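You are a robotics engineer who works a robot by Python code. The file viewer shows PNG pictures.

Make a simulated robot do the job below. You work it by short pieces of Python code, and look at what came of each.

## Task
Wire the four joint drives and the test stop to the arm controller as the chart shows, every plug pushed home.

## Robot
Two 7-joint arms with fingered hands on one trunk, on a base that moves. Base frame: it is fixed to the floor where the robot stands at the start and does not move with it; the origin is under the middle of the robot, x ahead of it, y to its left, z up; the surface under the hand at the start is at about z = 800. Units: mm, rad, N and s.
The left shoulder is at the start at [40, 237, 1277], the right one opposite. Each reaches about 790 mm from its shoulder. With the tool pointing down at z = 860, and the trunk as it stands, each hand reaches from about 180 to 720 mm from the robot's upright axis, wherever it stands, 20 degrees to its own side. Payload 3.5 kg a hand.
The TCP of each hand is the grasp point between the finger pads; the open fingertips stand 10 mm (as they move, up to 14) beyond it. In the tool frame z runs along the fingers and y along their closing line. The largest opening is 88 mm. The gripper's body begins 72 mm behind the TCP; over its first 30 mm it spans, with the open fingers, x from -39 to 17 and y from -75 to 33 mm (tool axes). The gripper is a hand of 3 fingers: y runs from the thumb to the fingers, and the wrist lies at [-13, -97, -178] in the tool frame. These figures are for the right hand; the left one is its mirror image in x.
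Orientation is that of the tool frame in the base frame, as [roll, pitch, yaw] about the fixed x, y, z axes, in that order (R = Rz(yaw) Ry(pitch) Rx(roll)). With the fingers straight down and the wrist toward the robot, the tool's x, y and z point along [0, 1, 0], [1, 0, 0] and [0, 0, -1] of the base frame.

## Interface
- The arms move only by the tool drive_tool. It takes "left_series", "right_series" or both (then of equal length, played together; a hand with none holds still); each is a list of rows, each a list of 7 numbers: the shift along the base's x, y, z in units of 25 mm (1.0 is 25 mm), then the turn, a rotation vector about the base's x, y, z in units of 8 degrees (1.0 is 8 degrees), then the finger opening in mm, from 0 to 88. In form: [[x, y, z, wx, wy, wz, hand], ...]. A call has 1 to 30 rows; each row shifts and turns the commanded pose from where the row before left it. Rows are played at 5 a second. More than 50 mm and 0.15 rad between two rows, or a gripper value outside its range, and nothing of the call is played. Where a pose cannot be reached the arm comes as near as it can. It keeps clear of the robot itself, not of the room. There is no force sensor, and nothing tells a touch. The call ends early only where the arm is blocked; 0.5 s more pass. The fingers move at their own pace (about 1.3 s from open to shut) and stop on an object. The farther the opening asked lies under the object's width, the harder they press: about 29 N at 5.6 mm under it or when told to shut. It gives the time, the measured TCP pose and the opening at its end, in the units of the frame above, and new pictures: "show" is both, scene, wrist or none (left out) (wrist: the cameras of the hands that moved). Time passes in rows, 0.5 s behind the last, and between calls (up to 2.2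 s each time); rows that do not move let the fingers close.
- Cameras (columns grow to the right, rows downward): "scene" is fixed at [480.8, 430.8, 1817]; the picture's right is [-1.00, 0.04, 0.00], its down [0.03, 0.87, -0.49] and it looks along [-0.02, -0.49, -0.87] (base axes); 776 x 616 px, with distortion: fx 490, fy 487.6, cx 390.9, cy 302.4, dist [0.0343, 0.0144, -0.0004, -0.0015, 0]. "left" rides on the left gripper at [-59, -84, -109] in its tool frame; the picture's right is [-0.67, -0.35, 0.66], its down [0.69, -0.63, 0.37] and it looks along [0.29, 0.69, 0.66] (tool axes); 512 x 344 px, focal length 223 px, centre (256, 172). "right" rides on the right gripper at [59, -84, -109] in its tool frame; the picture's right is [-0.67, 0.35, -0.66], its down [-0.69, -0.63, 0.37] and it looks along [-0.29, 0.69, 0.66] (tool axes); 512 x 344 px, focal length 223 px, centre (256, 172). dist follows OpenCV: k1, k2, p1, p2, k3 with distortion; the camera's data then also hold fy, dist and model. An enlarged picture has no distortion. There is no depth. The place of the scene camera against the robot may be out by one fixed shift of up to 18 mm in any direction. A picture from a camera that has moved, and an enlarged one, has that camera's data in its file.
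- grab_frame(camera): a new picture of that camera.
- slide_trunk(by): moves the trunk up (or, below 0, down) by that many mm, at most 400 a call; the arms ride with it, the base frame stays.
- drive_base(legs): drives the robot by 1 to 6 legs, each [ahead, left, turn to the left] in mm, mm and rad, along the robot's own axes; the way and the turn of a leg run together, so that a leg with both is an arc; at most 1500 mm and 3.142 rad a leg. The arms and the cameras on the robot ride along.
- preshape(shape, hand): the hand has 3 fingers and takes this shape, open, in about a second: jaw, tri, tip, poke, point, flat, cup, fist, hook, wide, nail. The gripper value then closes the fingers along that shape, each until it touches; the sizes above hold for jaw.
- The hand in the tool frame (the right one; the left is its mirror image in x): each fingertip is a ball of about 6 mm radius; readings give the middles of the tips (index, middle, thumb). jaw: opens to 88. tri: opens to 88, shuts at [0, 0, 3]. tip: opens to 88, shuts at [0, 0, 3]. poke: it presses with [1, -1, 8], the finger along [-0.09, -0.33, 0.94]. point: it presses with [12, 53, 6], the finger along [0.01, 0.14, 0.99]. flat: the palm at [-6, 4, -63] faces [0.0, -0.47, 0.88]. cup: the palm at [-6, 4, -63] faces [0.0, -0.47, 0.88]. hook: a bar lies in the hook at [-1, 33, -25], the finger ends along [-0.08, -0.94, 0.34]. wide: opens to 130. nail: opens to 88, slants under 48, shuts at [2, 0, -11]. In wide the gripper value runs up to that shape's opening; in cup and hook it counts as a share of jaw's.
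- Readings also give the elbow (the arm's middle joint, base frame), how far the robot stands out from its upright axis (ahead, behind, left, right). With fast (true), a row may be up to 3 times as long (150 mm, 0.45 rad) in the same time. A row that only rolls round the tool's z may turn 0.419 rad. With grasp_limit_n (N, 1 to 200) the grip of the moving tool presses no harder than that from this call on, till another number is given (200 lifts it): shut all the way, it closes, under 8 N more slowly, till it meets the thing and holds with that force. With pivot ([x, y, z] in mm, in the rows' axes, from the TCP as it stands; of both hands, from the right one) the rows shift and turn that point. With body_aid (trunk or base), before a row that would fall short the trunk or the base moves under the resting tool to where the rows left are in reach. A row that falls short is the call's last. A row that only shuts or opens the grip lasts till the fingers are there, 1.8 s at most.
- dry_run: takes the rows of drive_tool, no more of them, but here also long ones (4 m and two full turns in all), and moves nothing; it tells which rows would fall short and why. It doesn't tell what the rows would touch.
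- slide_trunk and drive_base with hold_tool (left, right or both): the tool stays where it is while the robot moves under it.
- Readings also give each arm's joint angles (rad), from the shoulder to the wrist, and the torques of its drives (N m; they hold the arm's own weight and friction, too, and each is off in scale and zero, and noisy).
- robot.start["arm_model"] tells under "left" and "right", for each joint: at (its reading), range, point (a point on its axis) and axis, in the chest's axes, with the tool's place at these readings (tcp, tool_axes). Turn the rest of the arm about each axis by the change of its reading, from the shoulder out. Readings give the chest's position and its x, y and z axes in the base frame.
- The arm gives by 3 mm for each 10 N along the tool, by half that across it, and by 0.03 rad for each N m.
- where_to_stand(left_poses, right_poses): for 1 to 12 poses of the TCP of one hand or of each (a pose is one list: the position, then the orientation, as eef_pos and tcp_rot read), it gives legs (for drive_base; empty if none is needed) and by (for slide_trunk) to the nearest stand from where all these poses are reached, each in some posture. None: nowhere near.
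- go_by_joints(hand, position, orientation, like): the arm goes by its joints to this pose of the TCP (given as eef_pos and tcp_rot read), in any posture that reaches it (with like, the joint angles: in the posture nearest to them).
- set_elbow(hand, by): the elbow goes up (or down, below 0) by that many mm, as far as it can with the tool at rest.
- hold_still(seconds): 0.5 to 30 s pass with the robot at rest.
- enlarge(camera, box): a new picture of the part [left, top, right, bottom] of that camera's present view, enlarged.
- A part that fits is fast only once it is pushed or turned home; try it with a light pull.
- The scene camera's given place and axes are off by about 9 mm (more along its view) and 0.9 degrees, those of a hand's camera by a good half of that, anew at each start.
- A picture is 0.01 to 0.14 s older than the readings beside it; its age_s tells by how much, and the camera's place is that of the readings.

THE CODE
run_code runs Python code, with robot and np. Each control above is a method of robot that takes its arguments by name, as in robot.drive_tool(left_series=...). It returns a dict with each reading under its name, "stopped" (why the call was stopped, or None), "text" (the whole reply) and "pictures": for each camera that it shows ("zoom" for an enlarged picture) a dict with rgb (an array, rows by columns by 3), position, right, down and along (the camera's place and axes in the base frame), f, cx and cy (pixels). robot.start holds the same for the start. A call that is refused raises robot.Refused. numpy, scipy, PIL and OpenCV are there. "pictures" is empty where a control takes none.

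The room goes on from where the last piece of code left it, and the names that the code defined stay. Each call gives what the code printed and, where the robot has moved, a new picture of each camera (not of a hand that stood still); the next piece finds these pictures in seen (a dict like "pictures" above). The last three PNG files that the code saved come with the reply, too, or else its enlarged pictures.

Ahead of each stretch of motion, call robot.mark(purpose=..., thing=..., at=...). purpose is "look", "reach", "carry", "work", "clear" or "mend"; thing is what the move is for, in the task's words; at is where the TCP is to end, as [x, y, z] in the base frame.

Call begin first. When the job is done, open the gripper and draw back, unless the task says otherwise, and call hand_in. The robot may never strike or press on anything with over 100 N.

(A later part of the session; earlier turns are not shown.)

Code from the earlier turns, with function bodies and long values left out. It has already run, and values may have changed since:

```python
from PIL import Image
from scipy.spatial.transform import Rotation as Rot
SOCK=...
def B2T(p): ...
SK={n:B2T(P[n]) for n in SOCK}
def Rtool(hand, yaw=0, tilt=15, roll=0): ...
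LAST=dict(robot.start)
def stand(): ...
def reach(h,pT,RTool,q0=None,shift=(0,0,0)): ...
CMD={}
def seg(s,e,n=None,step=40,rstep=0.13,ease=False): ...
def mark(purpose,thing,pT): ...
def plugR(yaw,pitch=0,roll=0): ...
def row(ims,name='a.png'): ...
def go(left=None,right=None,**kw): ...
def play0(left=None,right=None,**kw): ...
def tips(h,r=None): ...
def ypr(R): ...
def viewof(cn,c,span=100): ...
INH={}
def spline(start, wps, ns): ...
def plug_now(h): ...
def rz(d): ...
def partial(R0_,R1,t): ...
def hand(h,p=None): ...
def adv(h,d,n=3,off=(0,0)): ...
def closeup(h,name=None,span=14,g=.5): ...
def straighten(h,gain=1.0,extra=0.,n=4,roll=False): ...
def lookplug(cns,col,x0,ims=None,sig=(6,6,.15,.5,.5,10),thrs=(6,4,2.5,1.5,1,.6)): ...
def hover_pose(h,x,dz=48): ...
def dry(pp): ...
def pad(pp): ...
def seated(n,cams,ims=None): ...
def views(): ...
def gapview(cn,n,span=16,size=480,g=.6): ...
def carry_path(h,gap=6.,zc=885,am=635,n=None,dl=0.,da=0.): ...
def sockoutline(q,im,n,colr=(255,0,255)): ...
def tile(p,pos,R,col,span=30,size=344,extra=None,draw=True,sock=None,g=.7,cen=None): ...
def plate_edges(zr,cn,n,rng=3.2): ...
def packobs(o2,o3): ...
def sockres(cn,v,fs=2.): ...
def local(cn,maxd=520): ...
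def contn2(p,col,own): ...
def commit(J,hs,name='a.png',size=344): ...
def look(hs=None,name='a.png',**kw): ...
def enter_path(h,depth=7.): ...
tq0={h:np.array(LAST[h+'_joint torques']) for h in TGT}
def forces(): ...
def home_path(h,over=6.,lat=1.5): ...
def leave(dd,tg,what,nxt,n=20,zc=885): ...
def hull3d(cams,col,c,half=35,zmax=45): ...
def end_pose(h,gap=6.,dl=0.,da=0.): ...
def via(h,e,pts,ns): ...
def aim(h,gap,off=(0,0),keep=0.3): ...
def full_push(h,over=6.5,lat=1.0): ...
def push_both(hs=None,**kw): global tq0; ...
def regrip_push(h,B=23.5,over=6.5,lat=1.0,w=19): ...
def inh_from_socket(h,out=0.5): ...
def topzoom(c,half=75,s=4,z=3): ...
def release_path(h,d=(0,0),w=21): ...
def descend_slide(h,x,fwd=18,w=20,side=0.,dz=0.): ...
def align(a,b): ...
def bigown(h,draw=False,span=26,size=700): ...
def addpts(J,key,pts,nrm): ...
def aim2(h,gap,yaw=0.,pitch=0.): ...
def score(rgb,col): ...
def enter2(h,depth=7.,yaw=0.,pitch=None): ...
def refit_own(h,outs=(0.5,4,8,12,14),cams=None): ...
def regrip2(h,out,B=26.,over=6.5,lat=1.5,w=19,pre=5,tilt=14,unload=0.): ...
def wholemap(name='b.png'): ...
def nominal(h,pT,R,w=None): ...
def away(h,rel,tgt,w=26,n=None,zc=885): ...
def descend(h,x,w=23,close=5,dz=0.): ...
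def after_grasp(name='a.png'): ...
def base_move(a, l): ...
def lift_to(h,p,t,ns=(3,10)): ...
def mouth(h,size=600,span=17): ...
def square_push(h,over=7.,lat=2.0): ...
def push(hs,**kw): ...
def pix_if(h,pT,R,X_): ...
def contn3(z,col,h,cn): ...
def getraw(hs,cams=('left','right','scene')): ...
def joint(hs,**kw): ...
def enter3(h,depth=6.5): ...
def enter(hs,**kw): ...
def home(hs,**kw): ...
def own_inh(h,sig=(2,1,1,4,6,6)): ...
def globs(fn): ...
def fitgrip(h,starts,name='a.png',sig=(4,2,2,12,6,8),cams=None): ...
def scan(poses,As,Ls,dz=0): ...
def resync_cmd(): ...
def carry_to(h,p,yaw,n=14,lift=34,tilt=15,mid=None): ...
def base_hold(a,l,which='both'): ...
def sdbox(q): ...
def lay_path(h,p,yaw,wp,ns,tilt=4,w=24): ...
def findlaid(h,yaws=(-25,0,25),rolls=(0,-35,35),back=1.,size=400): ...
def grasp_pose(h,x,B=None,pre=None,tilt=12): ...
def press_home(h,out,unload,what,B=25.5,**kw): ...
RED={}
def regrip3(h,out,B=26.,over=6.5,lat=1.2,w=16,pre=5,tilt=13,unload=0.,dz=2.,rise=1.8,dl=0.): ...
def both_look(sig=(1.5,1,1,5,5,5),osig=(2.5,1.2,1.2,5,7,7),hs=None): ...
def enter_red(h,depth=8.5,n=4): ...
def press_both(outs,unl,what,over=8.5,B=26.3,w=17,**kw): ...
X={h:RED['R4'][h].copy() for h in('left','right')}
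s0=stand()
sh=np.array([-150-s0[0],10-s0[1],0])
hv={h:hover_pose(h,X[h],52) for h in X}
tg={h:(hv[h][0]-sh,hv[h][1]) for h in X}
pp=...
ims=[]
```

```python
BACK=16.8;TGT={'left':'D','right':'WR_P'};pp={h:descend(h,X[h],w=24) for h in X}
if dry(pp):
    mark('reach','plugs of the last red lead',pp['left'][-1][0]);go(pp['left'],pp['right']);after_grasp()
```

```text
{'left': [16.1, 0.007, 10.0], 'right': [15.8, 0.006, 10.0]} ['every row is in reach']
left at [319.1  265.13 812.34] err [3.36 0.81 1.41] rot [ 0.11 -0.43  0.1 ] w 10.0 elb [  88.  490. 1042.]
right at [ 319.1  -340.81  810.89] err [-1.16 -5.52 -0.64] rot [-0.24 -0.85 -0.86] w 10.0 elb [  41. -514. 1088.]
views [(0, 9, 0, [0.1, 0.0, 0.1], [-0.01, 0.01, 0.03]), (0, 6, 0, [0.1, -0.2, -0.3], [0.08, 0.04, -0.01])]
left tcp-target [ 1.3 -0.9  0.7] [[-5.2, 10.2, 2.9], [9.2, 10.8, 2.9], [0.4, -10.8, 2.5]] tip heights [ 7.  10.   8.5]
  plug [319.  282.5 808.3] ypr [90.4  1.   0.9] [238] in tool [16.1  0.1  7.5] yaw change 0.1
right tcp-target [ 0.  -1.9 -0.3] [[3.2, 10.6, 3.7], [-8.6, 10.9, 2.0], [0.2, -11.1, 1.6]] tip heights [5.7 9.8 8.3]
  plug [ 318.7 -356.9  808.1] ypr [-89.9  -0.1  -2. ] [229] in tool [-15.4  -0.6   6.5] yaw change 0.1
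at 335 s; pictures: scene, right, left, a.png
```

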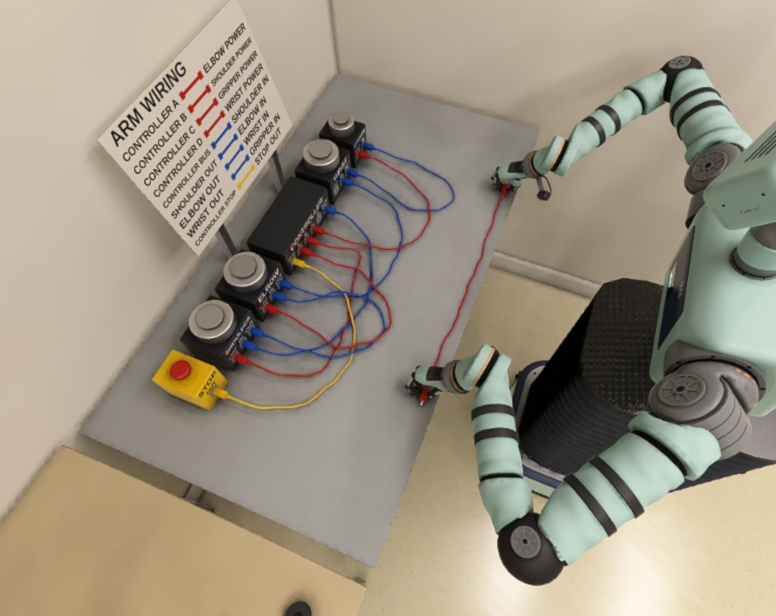

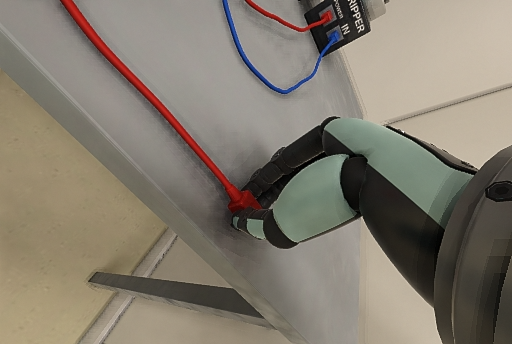

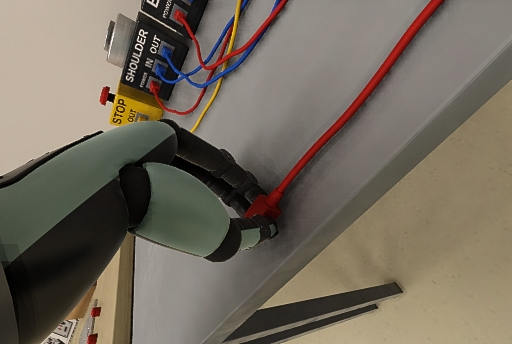

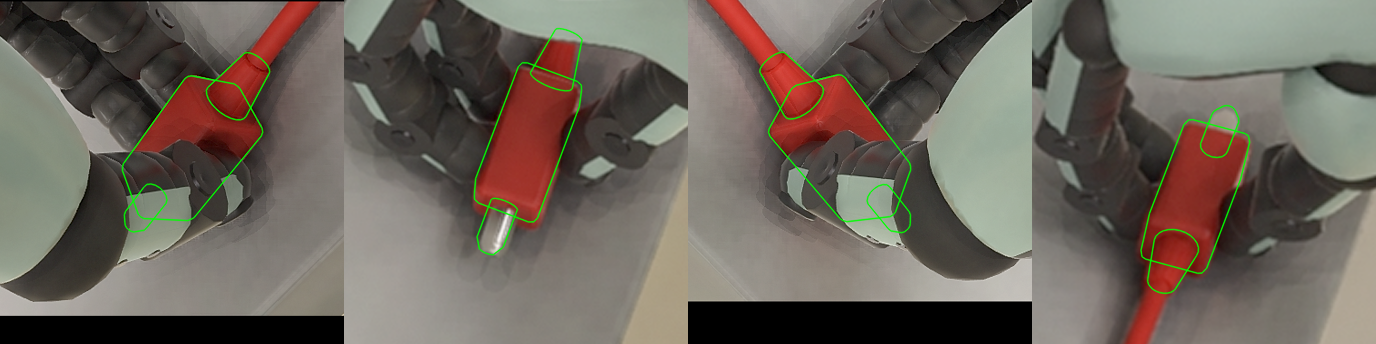

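```python
pp={'left':carry_to('left',[405,222,918],60,n=8,lift=40,tilt=12),'right':carry_to('right',[405,-305,918],-58,n=8,lift=40,tilt=12)}
if dry(pp):
    mark('carry','last red lead to WRIST POWER and D',SK['WR_P']-[35,0,-3]);r=go(pp['left'],pp['right'])
    if not r['stopped']:
        r=base_move(88,6);views();resync_cmd();row([own_inh(h,sig=(2,1,1,4,6,6)) for h in TGT]);wholemap('b.png')
        for h in TGT: print(h,hand(h)[0],ypr(plug_now(h)[1]),LAST[h+'_fingertips'])
for p,ya in(([640,45,876],20),([640,10,876],20),([635,20,880],26)): print([pix_if('left',np.array(p,float),Rtool('left',ya,12),SK['WR_P']+d) for d in([0,0,0],[-35,0,0])])
```

```text
{'left': [20.5, 0.104, 12.0], 'right': [19.4, 0.108, 12.0]} ['every row is in reach']
left at [404.57 219.52 918.06] err [ 1.57 -0.78  0.66] rot [-0.04 -0.47 -0.26] w 9.2 elb [ 127.  474. 1080.]
right at [ 405.76 -304.41  917.62] err [-0.24 -2.71 -0.38] rot [ 0.46 -1.12 -0.79] w 10.7 elb [  72. -502. 1115.]
stand [94.64  6.47  0.33] None [array([ 5.5, -1.7,  0.7]), array([ 1.4, -4.8,  0. ])]
views [(0, 26, 0, [-0.4, 0.9, -1.4], [-0.09, -0.02, -0.07]), (1, 15, 0, [0.0, 0.0, -0.3], [-0.04, -0.0, -0.05])]
left in tool [16.   0.5  6.8] turned [ 2.   0.3 -1.2] [204]
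right in tool [-16.5   1.    5.1] turned [-5.2 -2.  -0.5] [230]
left [650.23 220.66 919.02] [58.3  -0.72  2.16] [[-6.2, 9.7, 3.0], [9.2, 9.8, 3.1], [-0.3, -10.1, 2.0]]
right [ 649.94 -305.85  918.23] [-58.72  -5.55  -3.22] [[4.2, 9.0, 3.3], [-8.9, 10.0, 1.6], [-0.6, -8.2, 1.8]]
[(array([227., 107.]), 335), (array([240.,  90.]), 317)]
[(array([229., 126.]), 310), (array([244., 108.]), 290)]
[(array([235., 111.]), 316), (array([251.,  95.]), 297)]
at 341 s; pictures: scene, right, left, a.png, b.png
```

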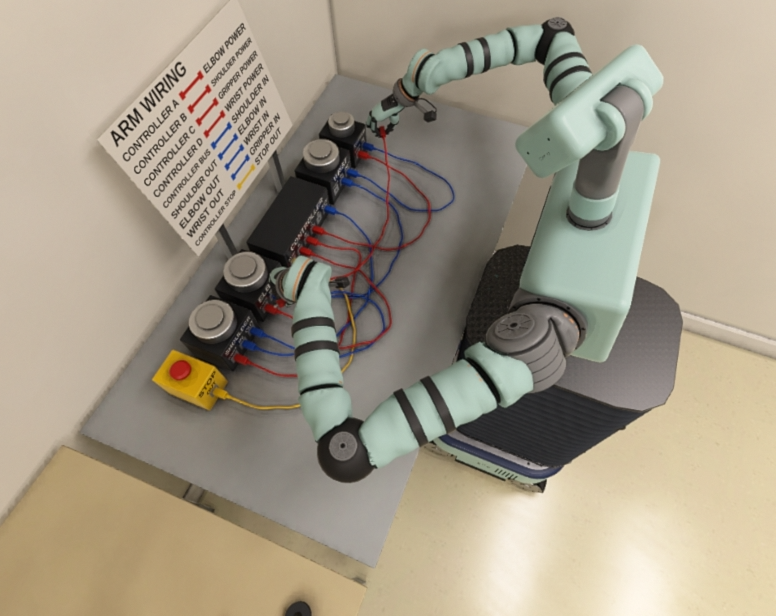

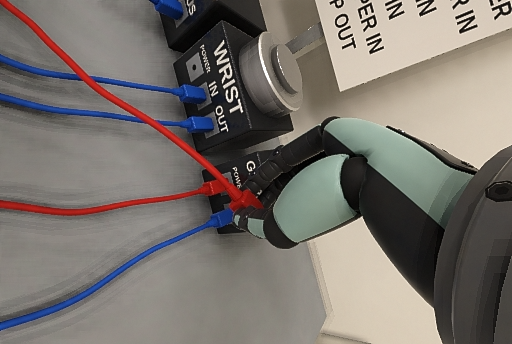

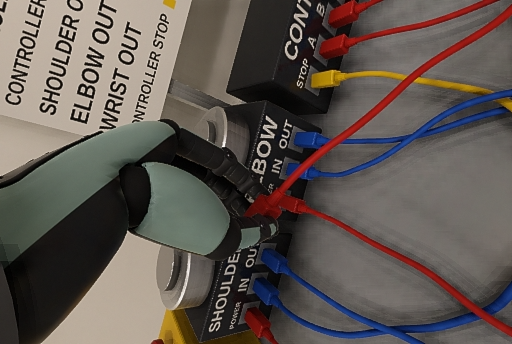

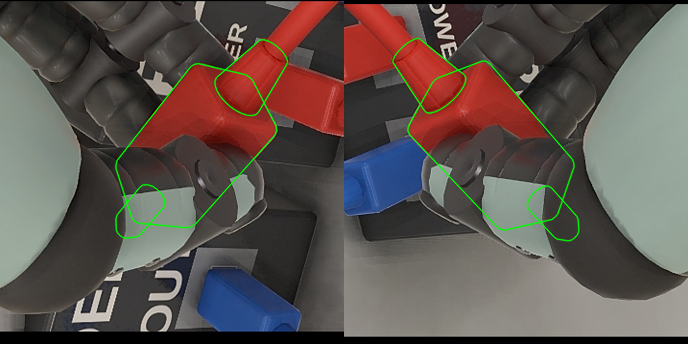

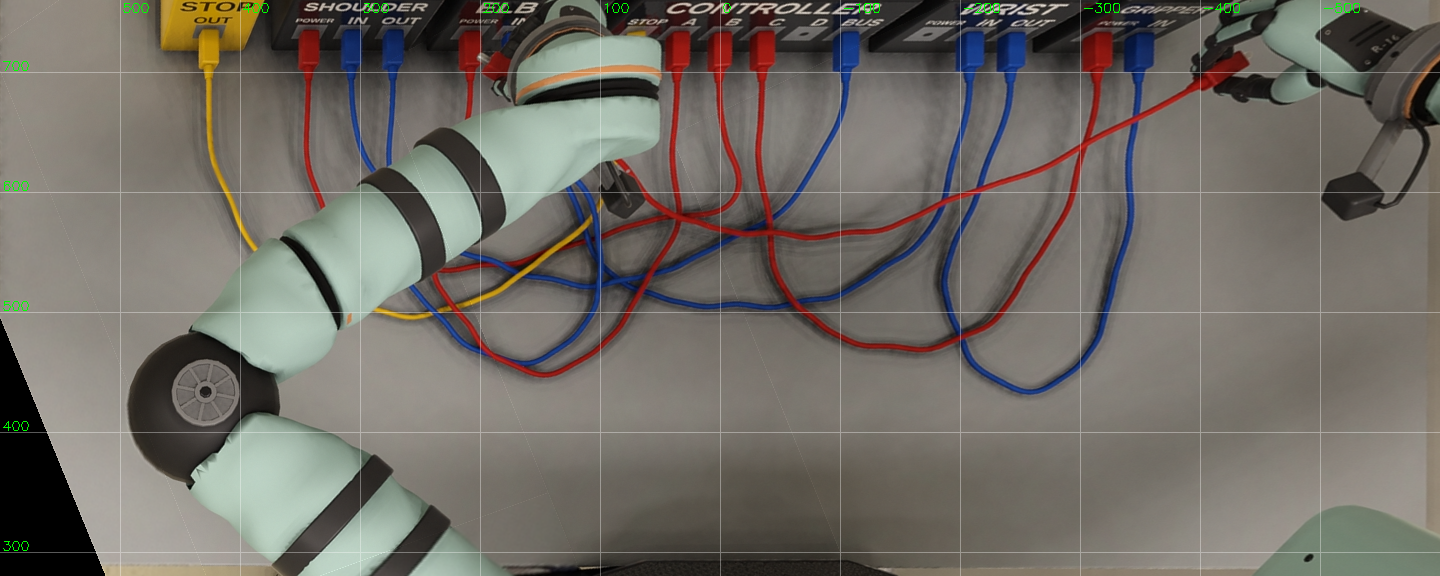

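```python
h='right';s=CMD[h];e=aim2(h,5.5,0.,-1.5);e=(e[0]+[0,0,1.],e[1],5);print(e[0],ypr(e[1]@Rtool(h,0,0).T))
pr=spline(s,[(np.array([660,-185,888.]),partial(s[1],e[1],.62),5),(e[0]+[-8,-1,16],partial(s[1],e[1],.96),5),e],[6,4,3])
h='left';s=CMD[h];e2=nominal(h,[638,28,878],Rtool(h,22,12),5)
pl_=spline(s,[((s[0]+e2[0])/2+[0,0,4],partial(s[1],e2[1],.5),5),e2],[6,7])
pp={'left':pl_,'right':pr}
if dry(pp):
    mark('carry','red plug to WRIST POWER',e[0]);go(pl_,pr);both_look(hs=['right']);Image.fromarray(own_inh('left')).save('c.png')
```

```text
[ 686.03 -148.01  839.6 ] [ 1.7  -7.71 -0.81]
{'left': [17.2, 0.058, 13.0], 'right': [25.3, 0.116, 13.0]} ['every row is in reach']
left at [638.22  27.82 877.78] err [2.22 1.52 0.38] rot [-0.4  -0.24 -0.04] w 8.9 elb [ 446.  362. 1030.]
right at [ 683.46 -147.75  838.24] err [-2.56  0.26 -1.36] rot [ 0.97 -0.08 -1.32] w 10.0 elb [ 421. -392. 1027.]
views [(0, 13, 0, [0.1, 0.0, -0.2], [-0.0, 0.01, 0.0]), (0, 8, 0, [0.8, 1.0, -0.4], [-0.1, 0.05, -0.02])]
right in tool [-16.4   0.4   5.5] turned [3.4 3.2 3.3] [224]
right WR_P front [-15.1   2.8  -1.3] tip [-5.1  3.2 -1.5] ypr [ 2.3  0.8 -2.6] sd [0.18 0.35 0.33] [240, 107, 46] in tool [-16.7   0.9   6.2] view [0.7 1.2 0. ] [-0.12  0.07 -0.03]
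right tips in plug frame [[-23.8, 8.5, 0.5], [-8.1, 9.2, 3.8], [-16.9, -11.0, 1.4]] hand ypr [ 0.2 -7.9  0.1]
left in tool [16.   0.8  6.6] turned [ 1.4 -0.1 -1. ] [213]
at 345 s; pictures: scene, right, left, a.png, b.png, c.png
```

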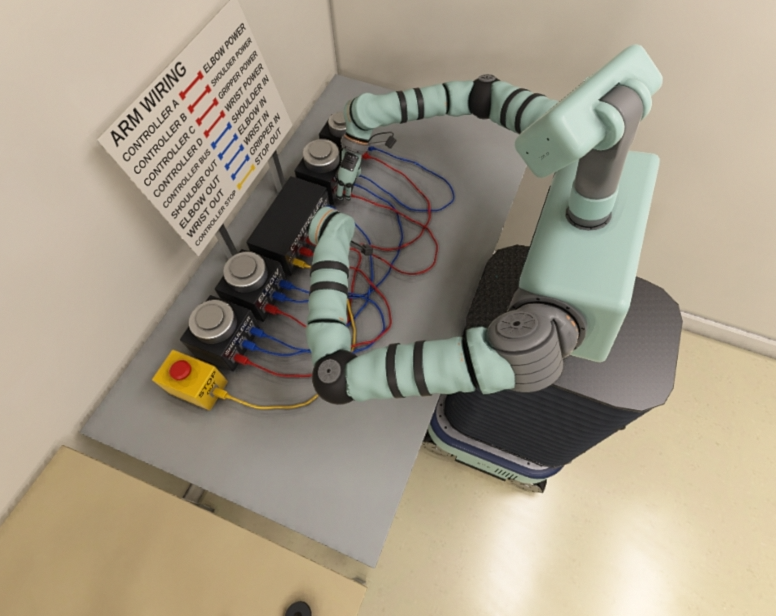

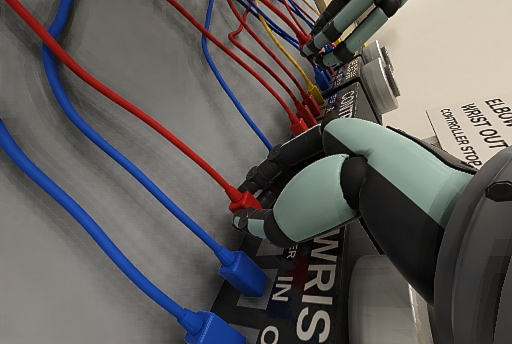

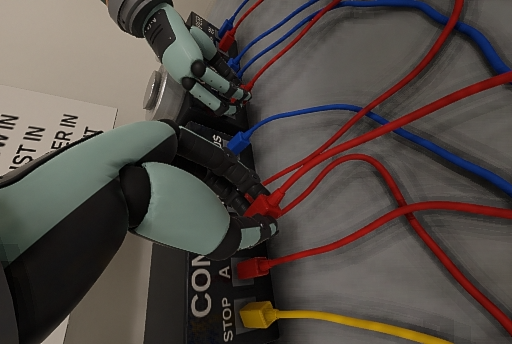

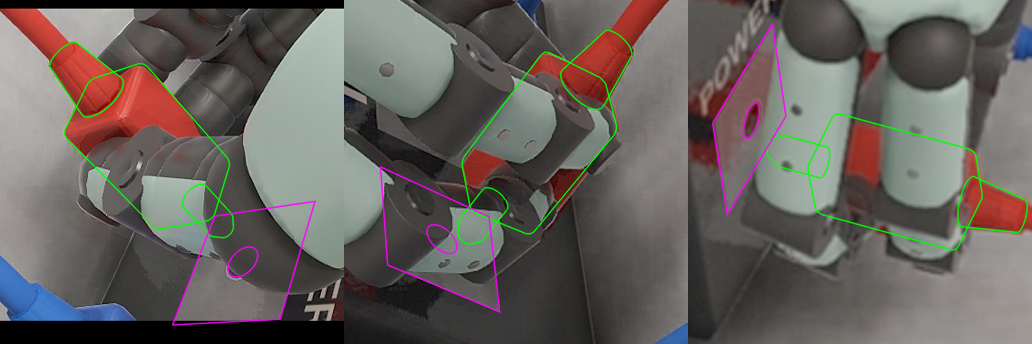

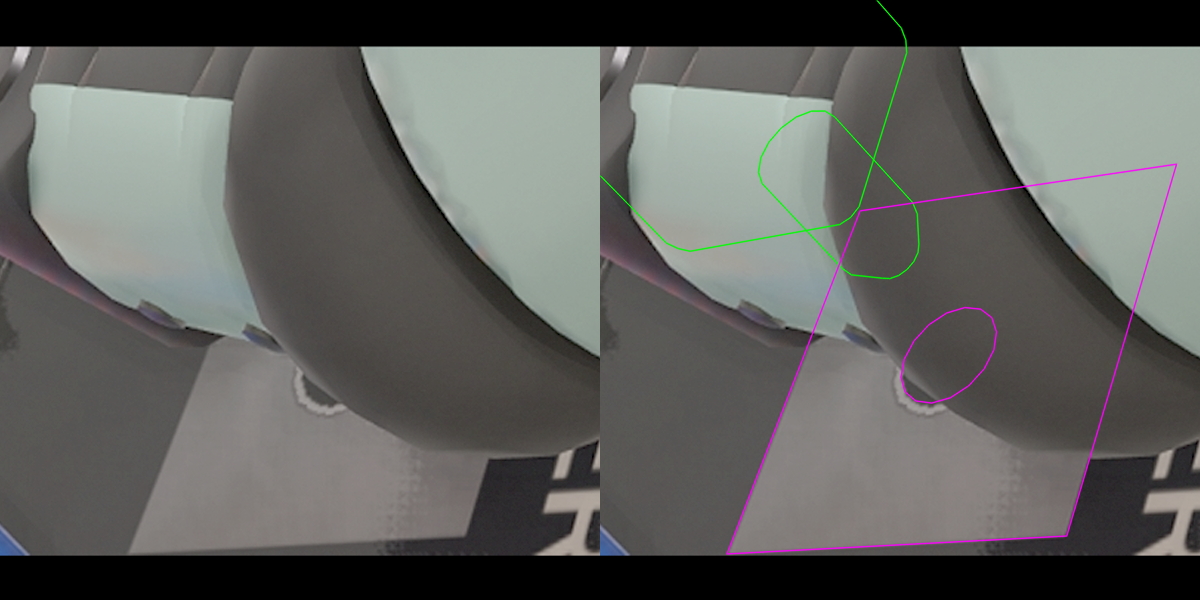

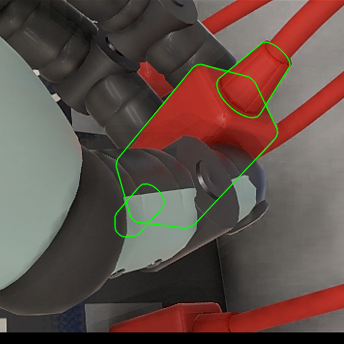

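```python
h='right';e=aim2(h,2.3,.5,0.);mark('work','red plug into WRIST POWER',e[0]+[10,0,0]);go(None,seg(CMD[h],e,n=2));both_look(hs=['right'],sig=(1,.7,.7,3,3,3),osig=(1,.5,.5,2,2,2))
```

```text
right at [ 687.5  -150.95  838.76] err [-1.23 -0.58 -1.93] rot [ 0.97 -0.13 -0.81] w 9.8 elb [ 423. -393. 1029.]
views [(0, 11, 0, [0.1, -0.0, -0.2], [-0.01, 0.01, 0.0]), (0, 8, 0, [0.9, 1.2, -0.2], [-0.13, 0.12, 0.03])]
right in tool [-16.6   0.5   6.7] turned [ 1.   0.2 -2.2] [230]
right WR_P front [-11.   -2.3   0.3] tip [-1.1 -3.   0.7] ypr [-3.7 -2.1 -2.1] sd [0.2  0.31 0.3 ] [249, 112, 52] in tool [-16.7  -0.5   5.8] view [ 0.9  1.1 -0.3] [-0.14  0.13  0.02]
right tips in plug frame [[-23.1, 8.3, 0.0], [-8.7, 9.9, 3.7], [-16.1, -11.0, 1.1]] hand ypr [-1.2 -8.8  0.2]
at 346 s; pictures: scene, right, a.png, b.png
```

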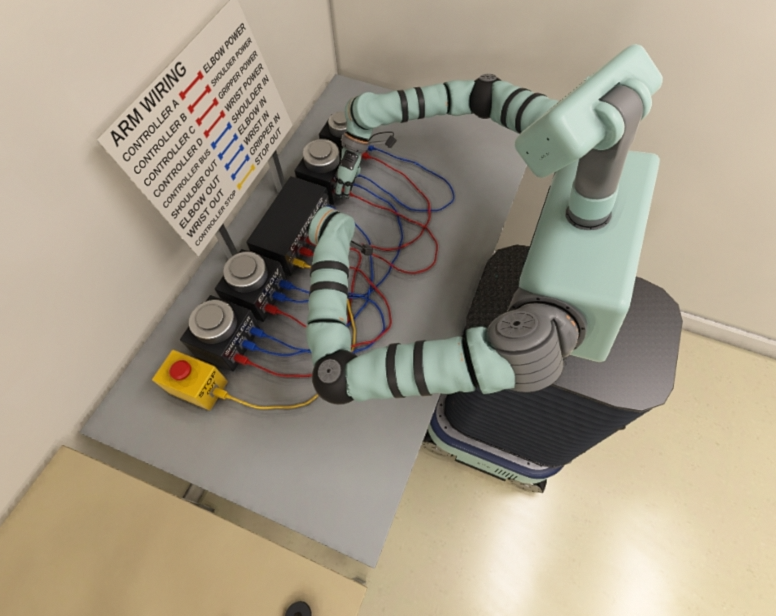

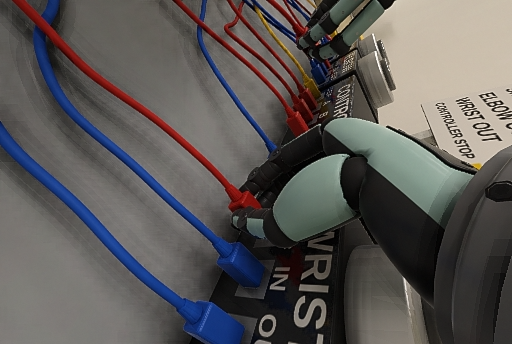

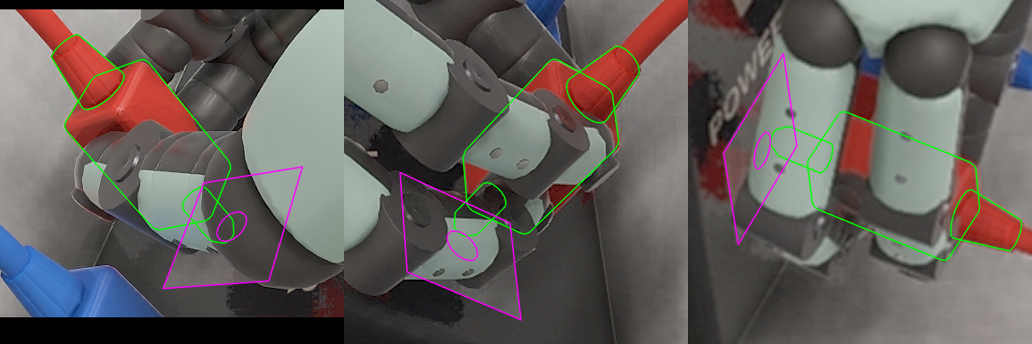

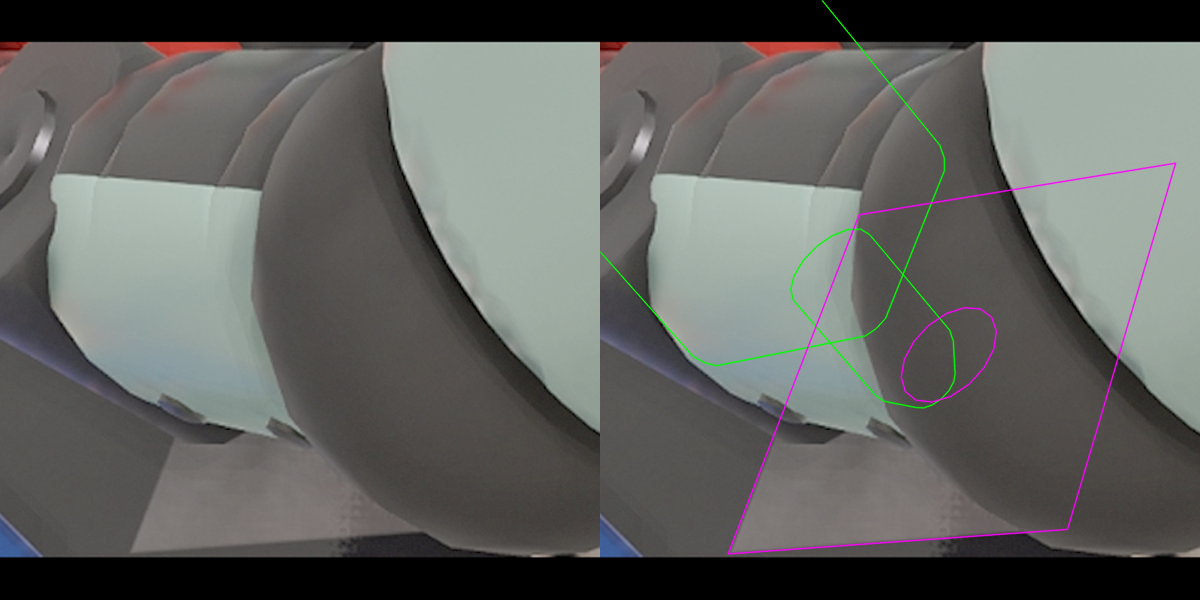

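```python
h='right';pos,R=plug_now(h);keep=INH[h]
bb=fitgrip(h,[(pos+R@np.array([0,dy,dz]),R@Rot.from_rotvec(np.radians([0,pi,ya])).as_matrix()) for (dy,dz,pi,ya) in((0,0,0,0),(1.8,-1,2,4.5),(3,-2,4,8),(-1,1,-2,-3))],sig=(2,2,2,6,8,8))
print(bb[0]+bb[1][:,0]*10-SK['WR_P'],bb[2],LAST['right_fingertips'])
vv=[viewof(cn,pos-[14,0,0],70) for cn in('right','left')];row([tile(v,bb[0],bb[1],'red',span=24,size=800,g=.55,sock='WR_P',cen=pos-[12,0,0]) for v in vv],'b.png')
```

```text
[ 706.5 -152.4  836.4] [-3.5 -2.1 -3.5] [174, 167, 53]
[ 706.5 -152.4  836.3] [-3.4 -2.1 -3.5] [174, 167, 53]
[ 706.5 -152.3  836.3] [-3.4 -2.1 -3.5] [174, 167, 53]
[ 706.5 -152.4  836.4] [-3.5 -2.1 -3.6] [174, 167, 53]
in tool [-16.7  -0.3   5.8]
[-1.11 -2.8   0.68] [0.06 0.18 0.12 1.25 0.25 0.36] [[5.9, 8.8, 3.5], [-8.9, 10.0, 1.6], [-0.5, -10.7, 2.3]]
at 346 s; pictures: a.png, b.png
```

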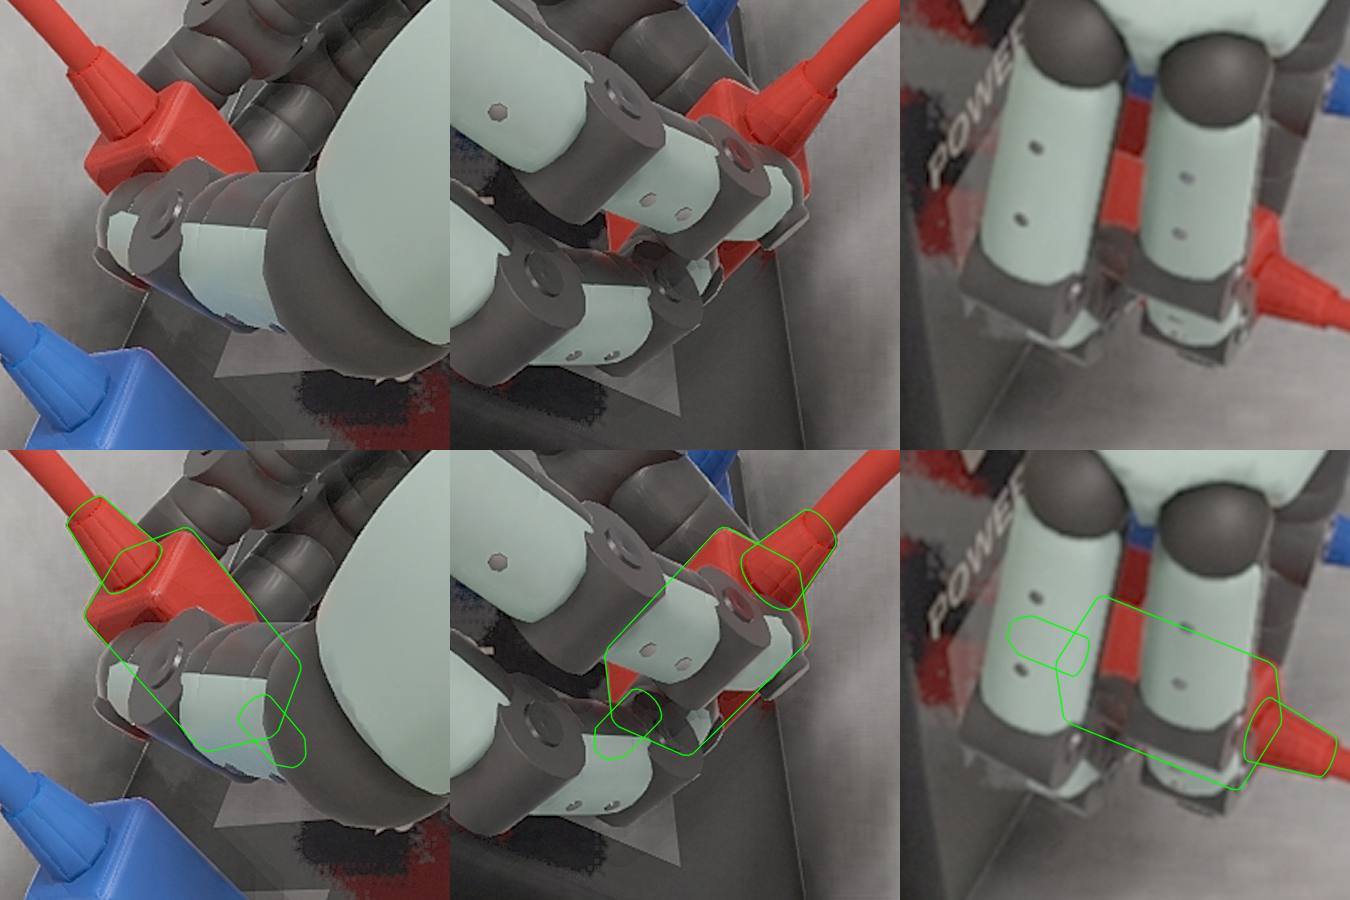

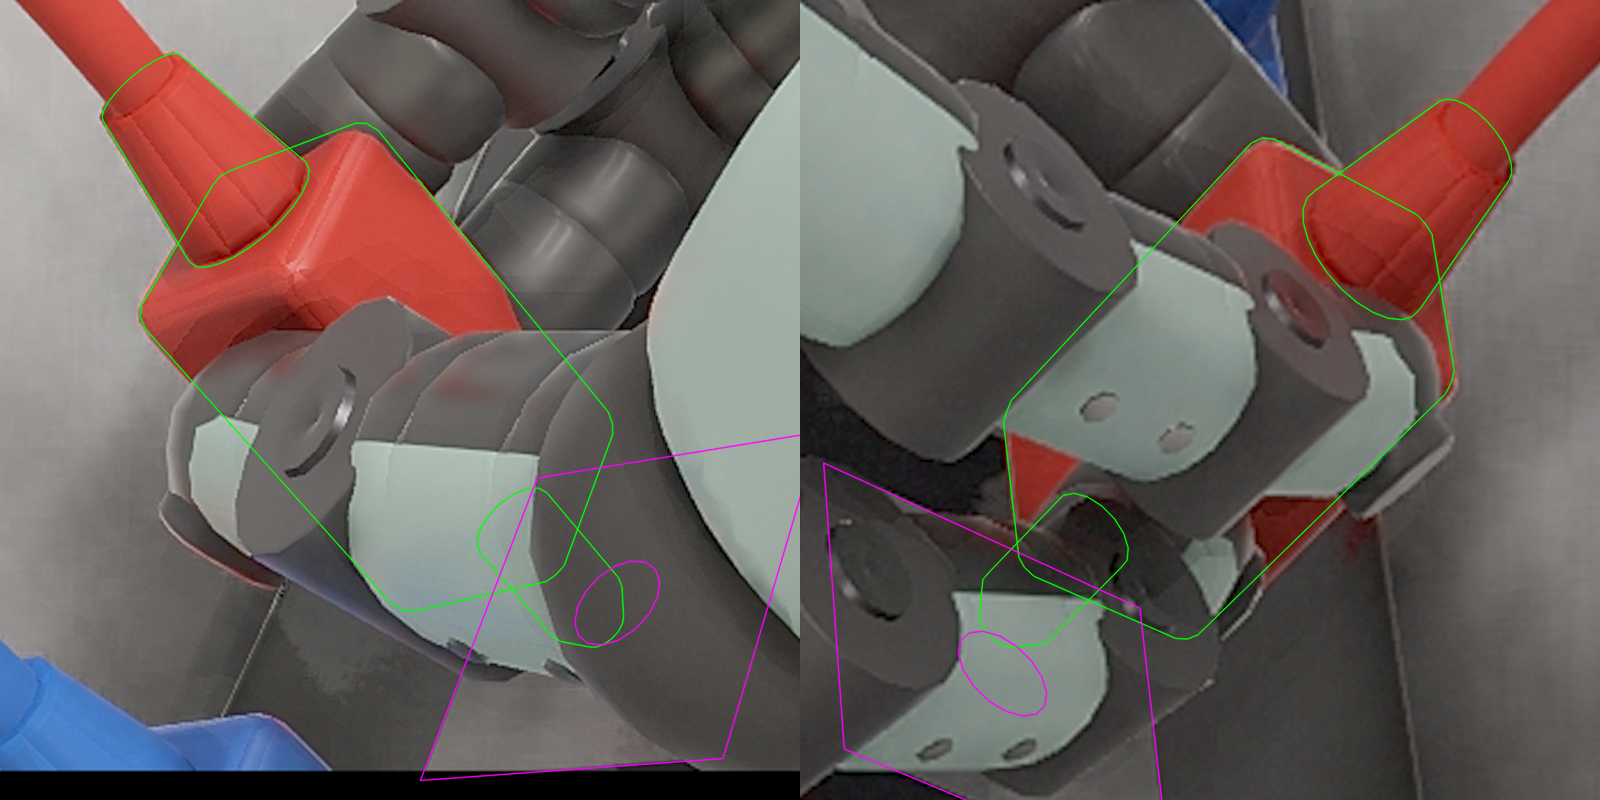

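```python
h='right';p,Rh=hand(h);R2=plugR(-2.7,-1.4,-3);pos2=bb[0]+[0,.4,-.3];INH[h]=(Rh.T@(pos2-p),Rh.T@R2)
e=aim2(h,1.3,-.7,-1.4);print(e[0]-CMD[h][0]);tq0[h]=np.array(LAST[h+'_joint torques'])
go(None,[e,e]+seg(e,(e[0]+[10.3,0,.3],e[1],5),n=5));both_look(hs=['right'],sig=(1.5,1,1,3,4,4),osig=(4,1,1,3,4,4));forces()
```

```text
[-0.21  1.31 -0.26]
right at [ 695.48 -149.41  840.98] err [-3.34 -0.36  0.24] rot [ 1.09  0.02 -1.27] w 9.4 elb [ 426. -385. 1028.]
views [(0, 11, 0, [0.1, -0.0, -0.2], [-0.01, 0.01, 0.0]), (0, 10, 0, [0.1, 1.1, -0.2], [-0.08, 0.03, 0.02])]
right in tool [-14.3   0.    5.9] turned [-0.5  1.8 -1. ] [240]
right WR_P front [-5.9  0.2  0.9] tip [ 4.1 -0.3  0.9] ypr [-2.4  0.2 -4.8] sd [0.18 0.29 0.27] [258, 136, 60] in tool [-14.4   0.1   6.1] view [ 0.1  1.2 -0.1] [-0.08  0.04  0.01]
right tips in plug frame [[-20.8, 7.6, 0.1], [-7.3, 9.0, 3.9], [-16.4, -10.1, 1.3]] hand ypr [ 0.4 -8.6  0.3]
left F [ 1.7 -0.6 -1.5] [[-6.7, 10.2, 3.2], [9.2, 9.8, 3.1], [-1.5, -9.4, 2.4]]
right F [ 7.4 -1.1 -0.2] [[5.9, 8.8, 3.5], [-8.1, 9.8, 2.0], [2.0, -9.0, 1.3]]
at 348 s; pictures: scene, right, a.png, b.png
```

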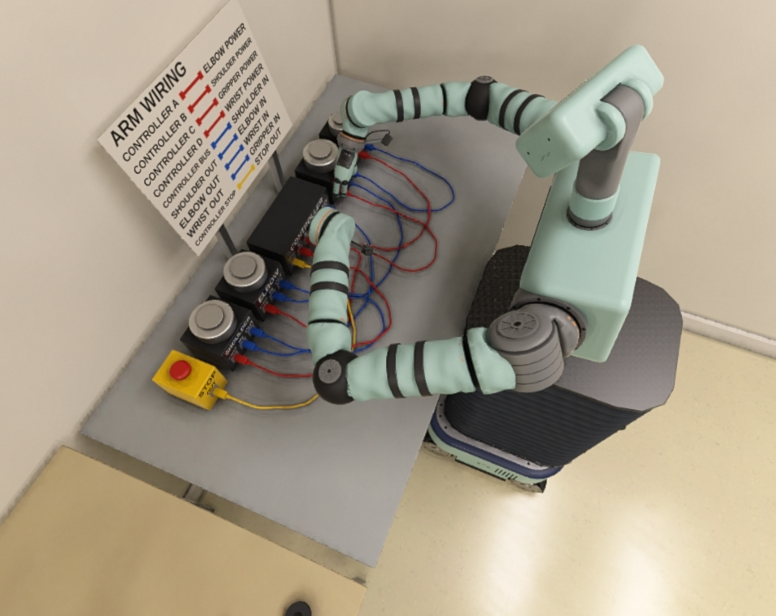

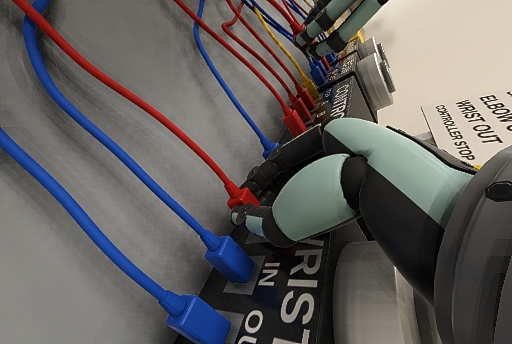

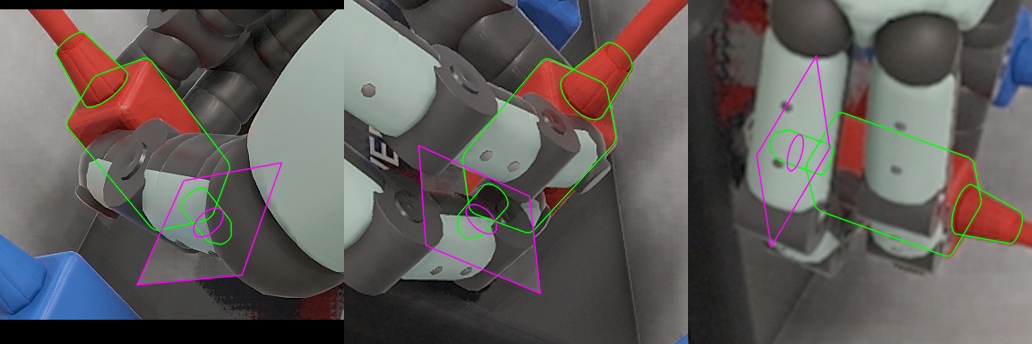

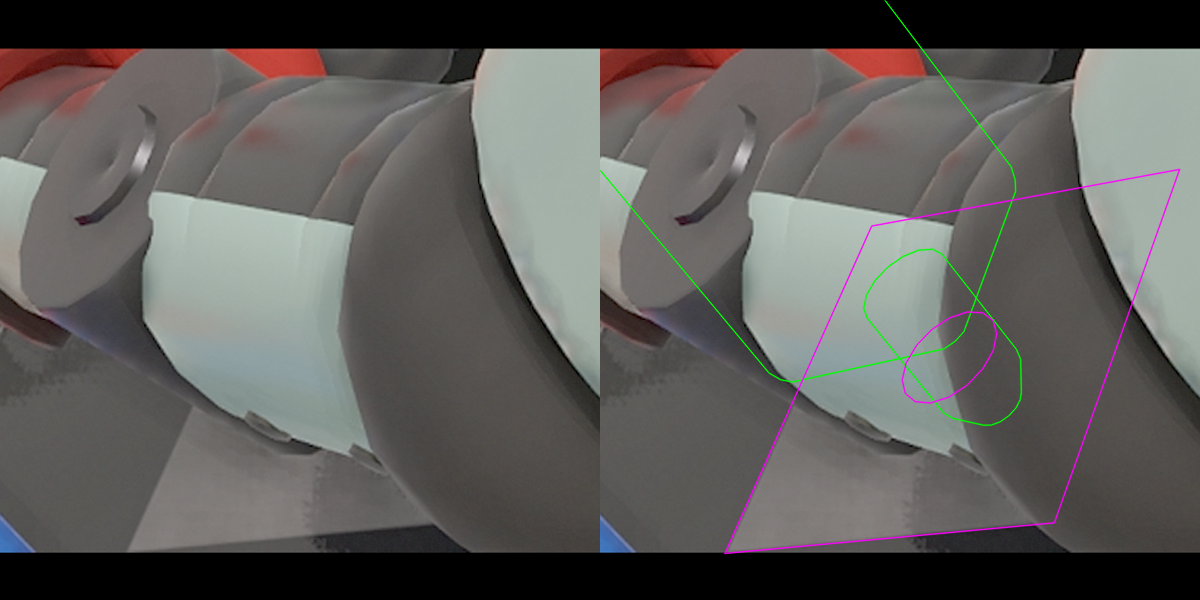

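```python
go(None,adv('right',3.,n=2,off=(-.4,-.5)));both_look(hs=['right'],sig=(1.5,1,1,3,4,4),osig=(4,1,1,3,4,4));forces()
```

```text
right at [ 699.   -150.78  840.39] err [-2.82 -1.33  0.15] rot [ 1.14  0.04 -1.44] w 9.3 elb [ 429. -380. 1029.]
views [(0, 10, 0, [0.1, 0.0, -0.1], [-0.02, 0.01, -0.0]), (1, 9, 1, [0.4, 1.6, -0.2], [-0.05, 0.01, -0.07])]
right in tool [-11.3   0.2   4.9] turned [ 1.7 -0.8  8.2] [245]
right WR_P front [-4.6 -0.7  0.5] tip [5.3 0.2 0.9] ypr [ 4.9 -2.2 -4.1] sd [0.22 0.39 0.42] [237, 92, 50] in tool [-11.6   0.7   5.4] view [0.3 1.9 0.1] [ 0.    0.03 -0.09]
right tips in plug frame [[-23.2, 7.6, 2.3], [-3.1, 9.1, 3.7], [-15.1, -10.2, 1.1]] hand ypr [ 0.4 -8.6  0.3]
left F [ 1.4 -0.3 -1.4] [[-6.7, 10.2, 3.2], [9.2, 9.8, 3.1], [-1.5, -9.4, 2.4]]
right F [ 6.5  1.4 -2. ] [[11.8, 6.7, 1.0], [-8.1, 9.8, 2.0], [2.4, -10.5, 2.0]]
at 348 s; pictures: scene, right, a.png, b.png
```

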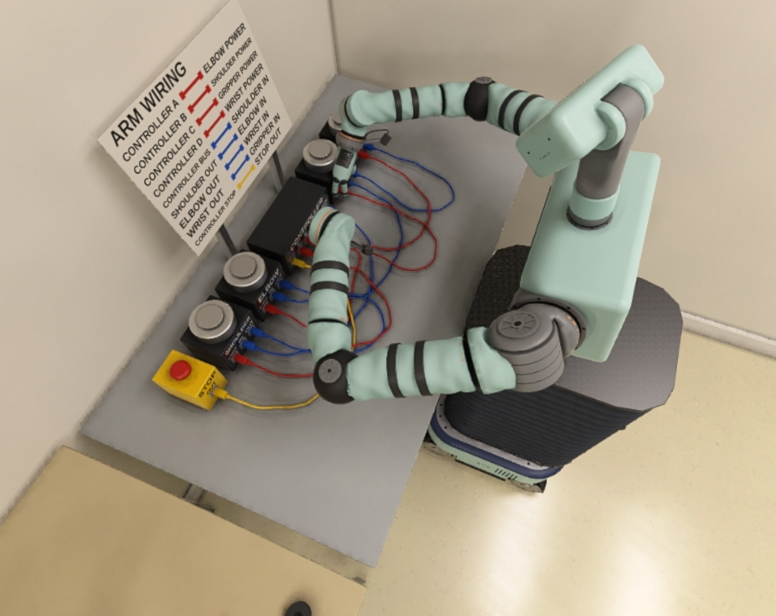

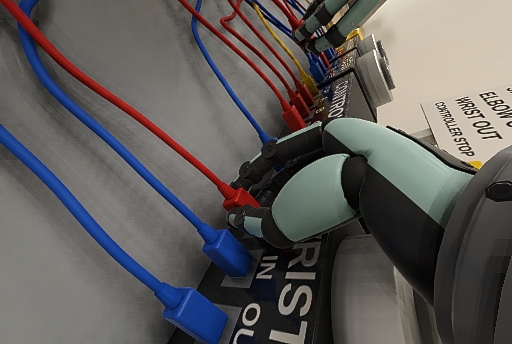

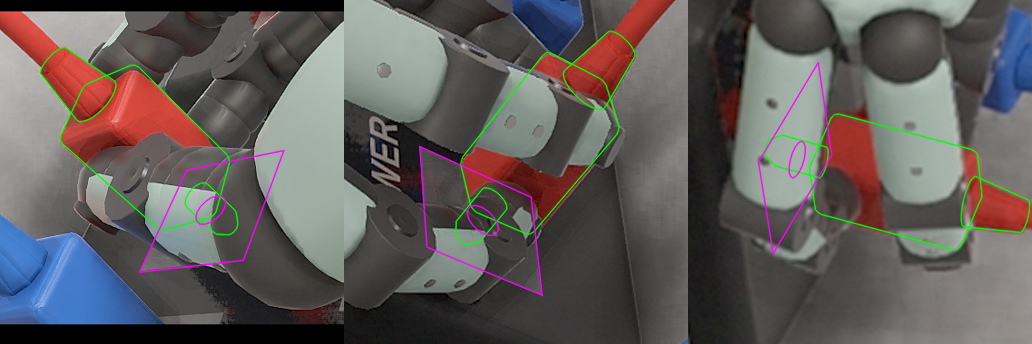

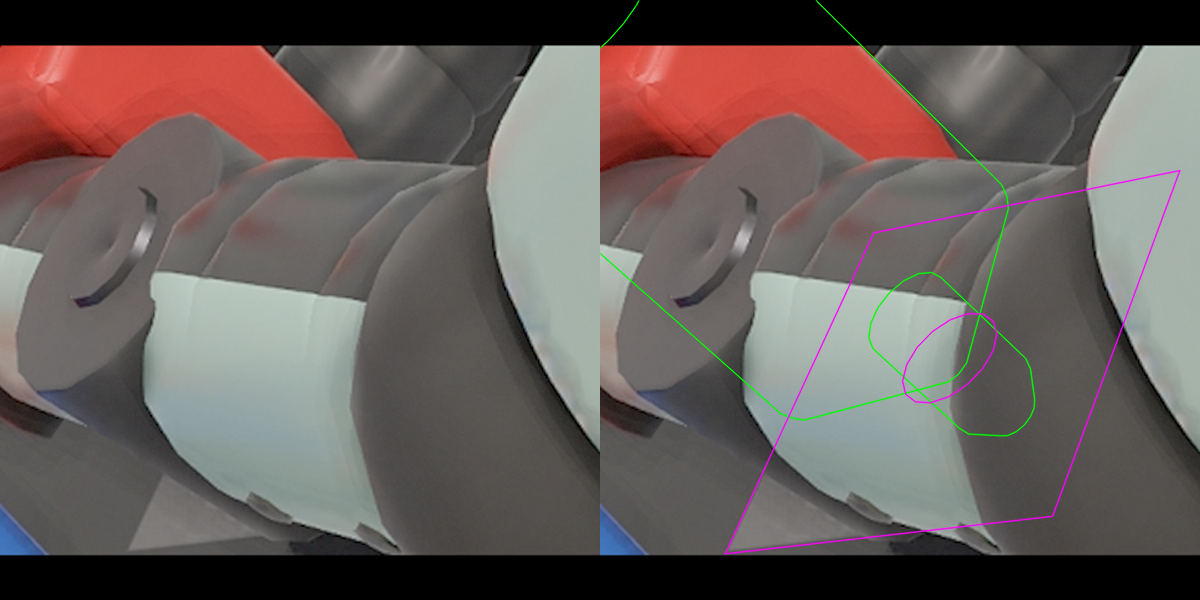

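```python
press_both({'right':4.6},{'right':1.5},'red plug pressed home in WRIST POWER',rise=.3,dz=2.2,lat=1.5,w=18)
```

```text
{'right': [4.4, 0.037, 14.0]} ['every row is in reach']
right at [ 690.84 -150.52  838.77] err [-8.59 -1.42  0.16] rot [ 0.81  0.08 -0.56] w 5.1 elb [ 424. -387. 1020.]
views [(0, 12, 0, [-1.2, -0.6, -0.3], [-0.02, -0.13, 0.03]), (0, 8, 0, [1.7, 1.3, 0.5], [-0.12, 0.12, -0.05])]
right [-0.65 -0.43  0.63] [-1.14 -0.41 -1.4 ] [134]
WR_P front-sock [-0.49 -0.2   0.3 ] ypr [-0.7  0.1 -4.9] sd 0.11 [163, 64]
right WR_P front [-0.7 -0.7  0.8] tip [ 9.3 -0.9  0.9] ypr [-1.2 -0.6 -1. ] sd [0.32 0.41 0.52] [165, 26, 0] in tool [-22.   -2.9   8.1] view [1.7 1.4 0.6] [-0.11  0.11 -0.06]
left F [ 1.8 -0.8 -1.9] [[-6.4, 10.2, 2.7], [11.1, 10.6, 4.1], [3.5, -10.1, 1.0]]
right F [19.6 -2.4 -1.3] [[6.1, 7.4, 3.9], [-8.4, 9.6, 4.8], [8.2, -6.9, 2.3]]
at 353 s; pictures: scene, right, b.png, a.png
```

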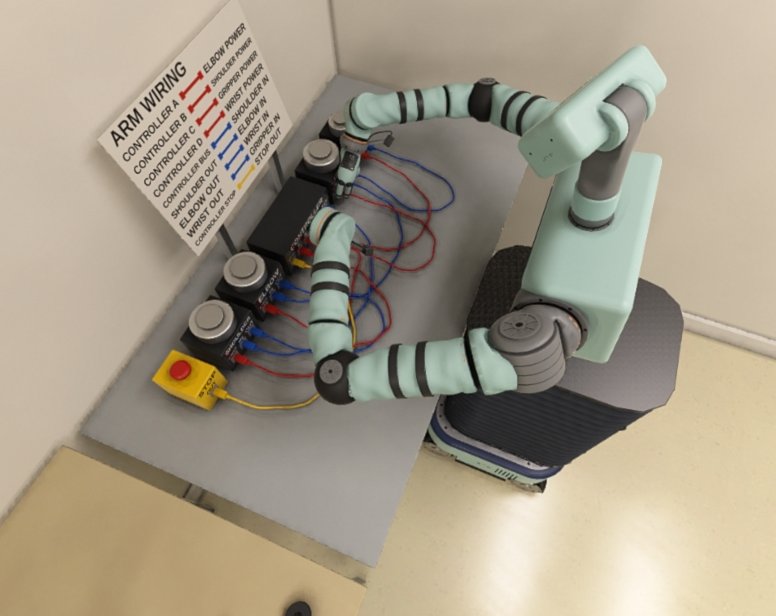

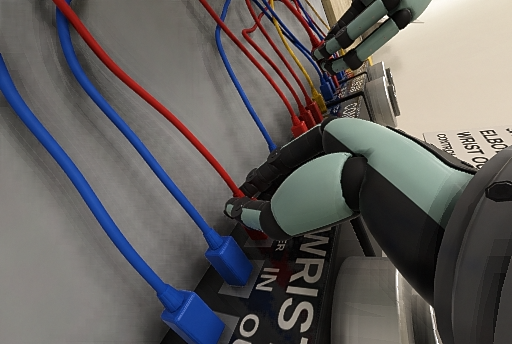

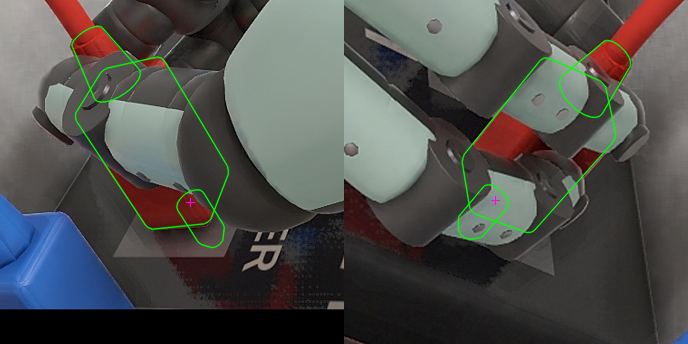

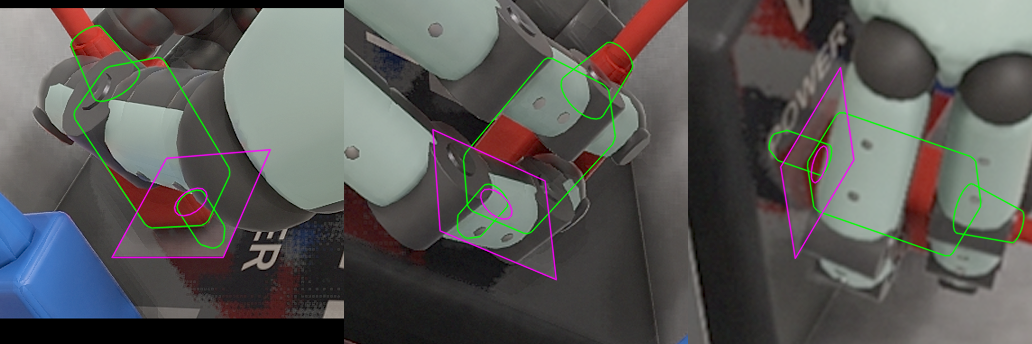

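```python
for p,ya in(([632,-235,876],-20),([640,-250,876],-16),([630,-220,876],-26)): print([pix_if('right',np.array(p,float),Rtool('right',ya,12),SK['D']+d) for d in([0,0,0],[-35,0,0])])
h='left';pos,R=plug_now(h)
bb=fitgrip(h,[(pos+R@np.array([dx,dy,dz]),R@Rot.from_rotvec(np.radians([0,pi,ya])).as_matrix()) for dx in(0,4) for (dy,dz,pi,ya) in((0,0,0,0),(2,2,-5,6))],sig=(3,2,2,8,8,8));print(((tips(h)-bb[0])@bb[1]).round(1))
```

```text
[(array([289., 117.]), 332), (array([275., 100.]), 313)]
[(array([291., 115.]), 341), (array([278.,  97.]), 325)]
[(array([282., 113.]), 318), (array([267.,  97.]), 297)]
[655.9  33.4 876.3] [15.9 -4.2  5.1] [130, 183, 0]
[655.9  33.4 876.3] [15.9 -4.2  5.2] [130, 183, 0]
[655.9  33.4 876.3] [15.9 -4.2  5.1] [130, 183, 0]
[655.9  33.4 876.3] [15.9 -4.2  5.2] [130, 183, 0]
in tool [18.4  2.7  5.8]
[[-24.  -10.2   0.7]
 [ -6.5  -8.6   1.5]
 [-16.7  11.2   1.9]]
at 353 s; pictures: a.png
```

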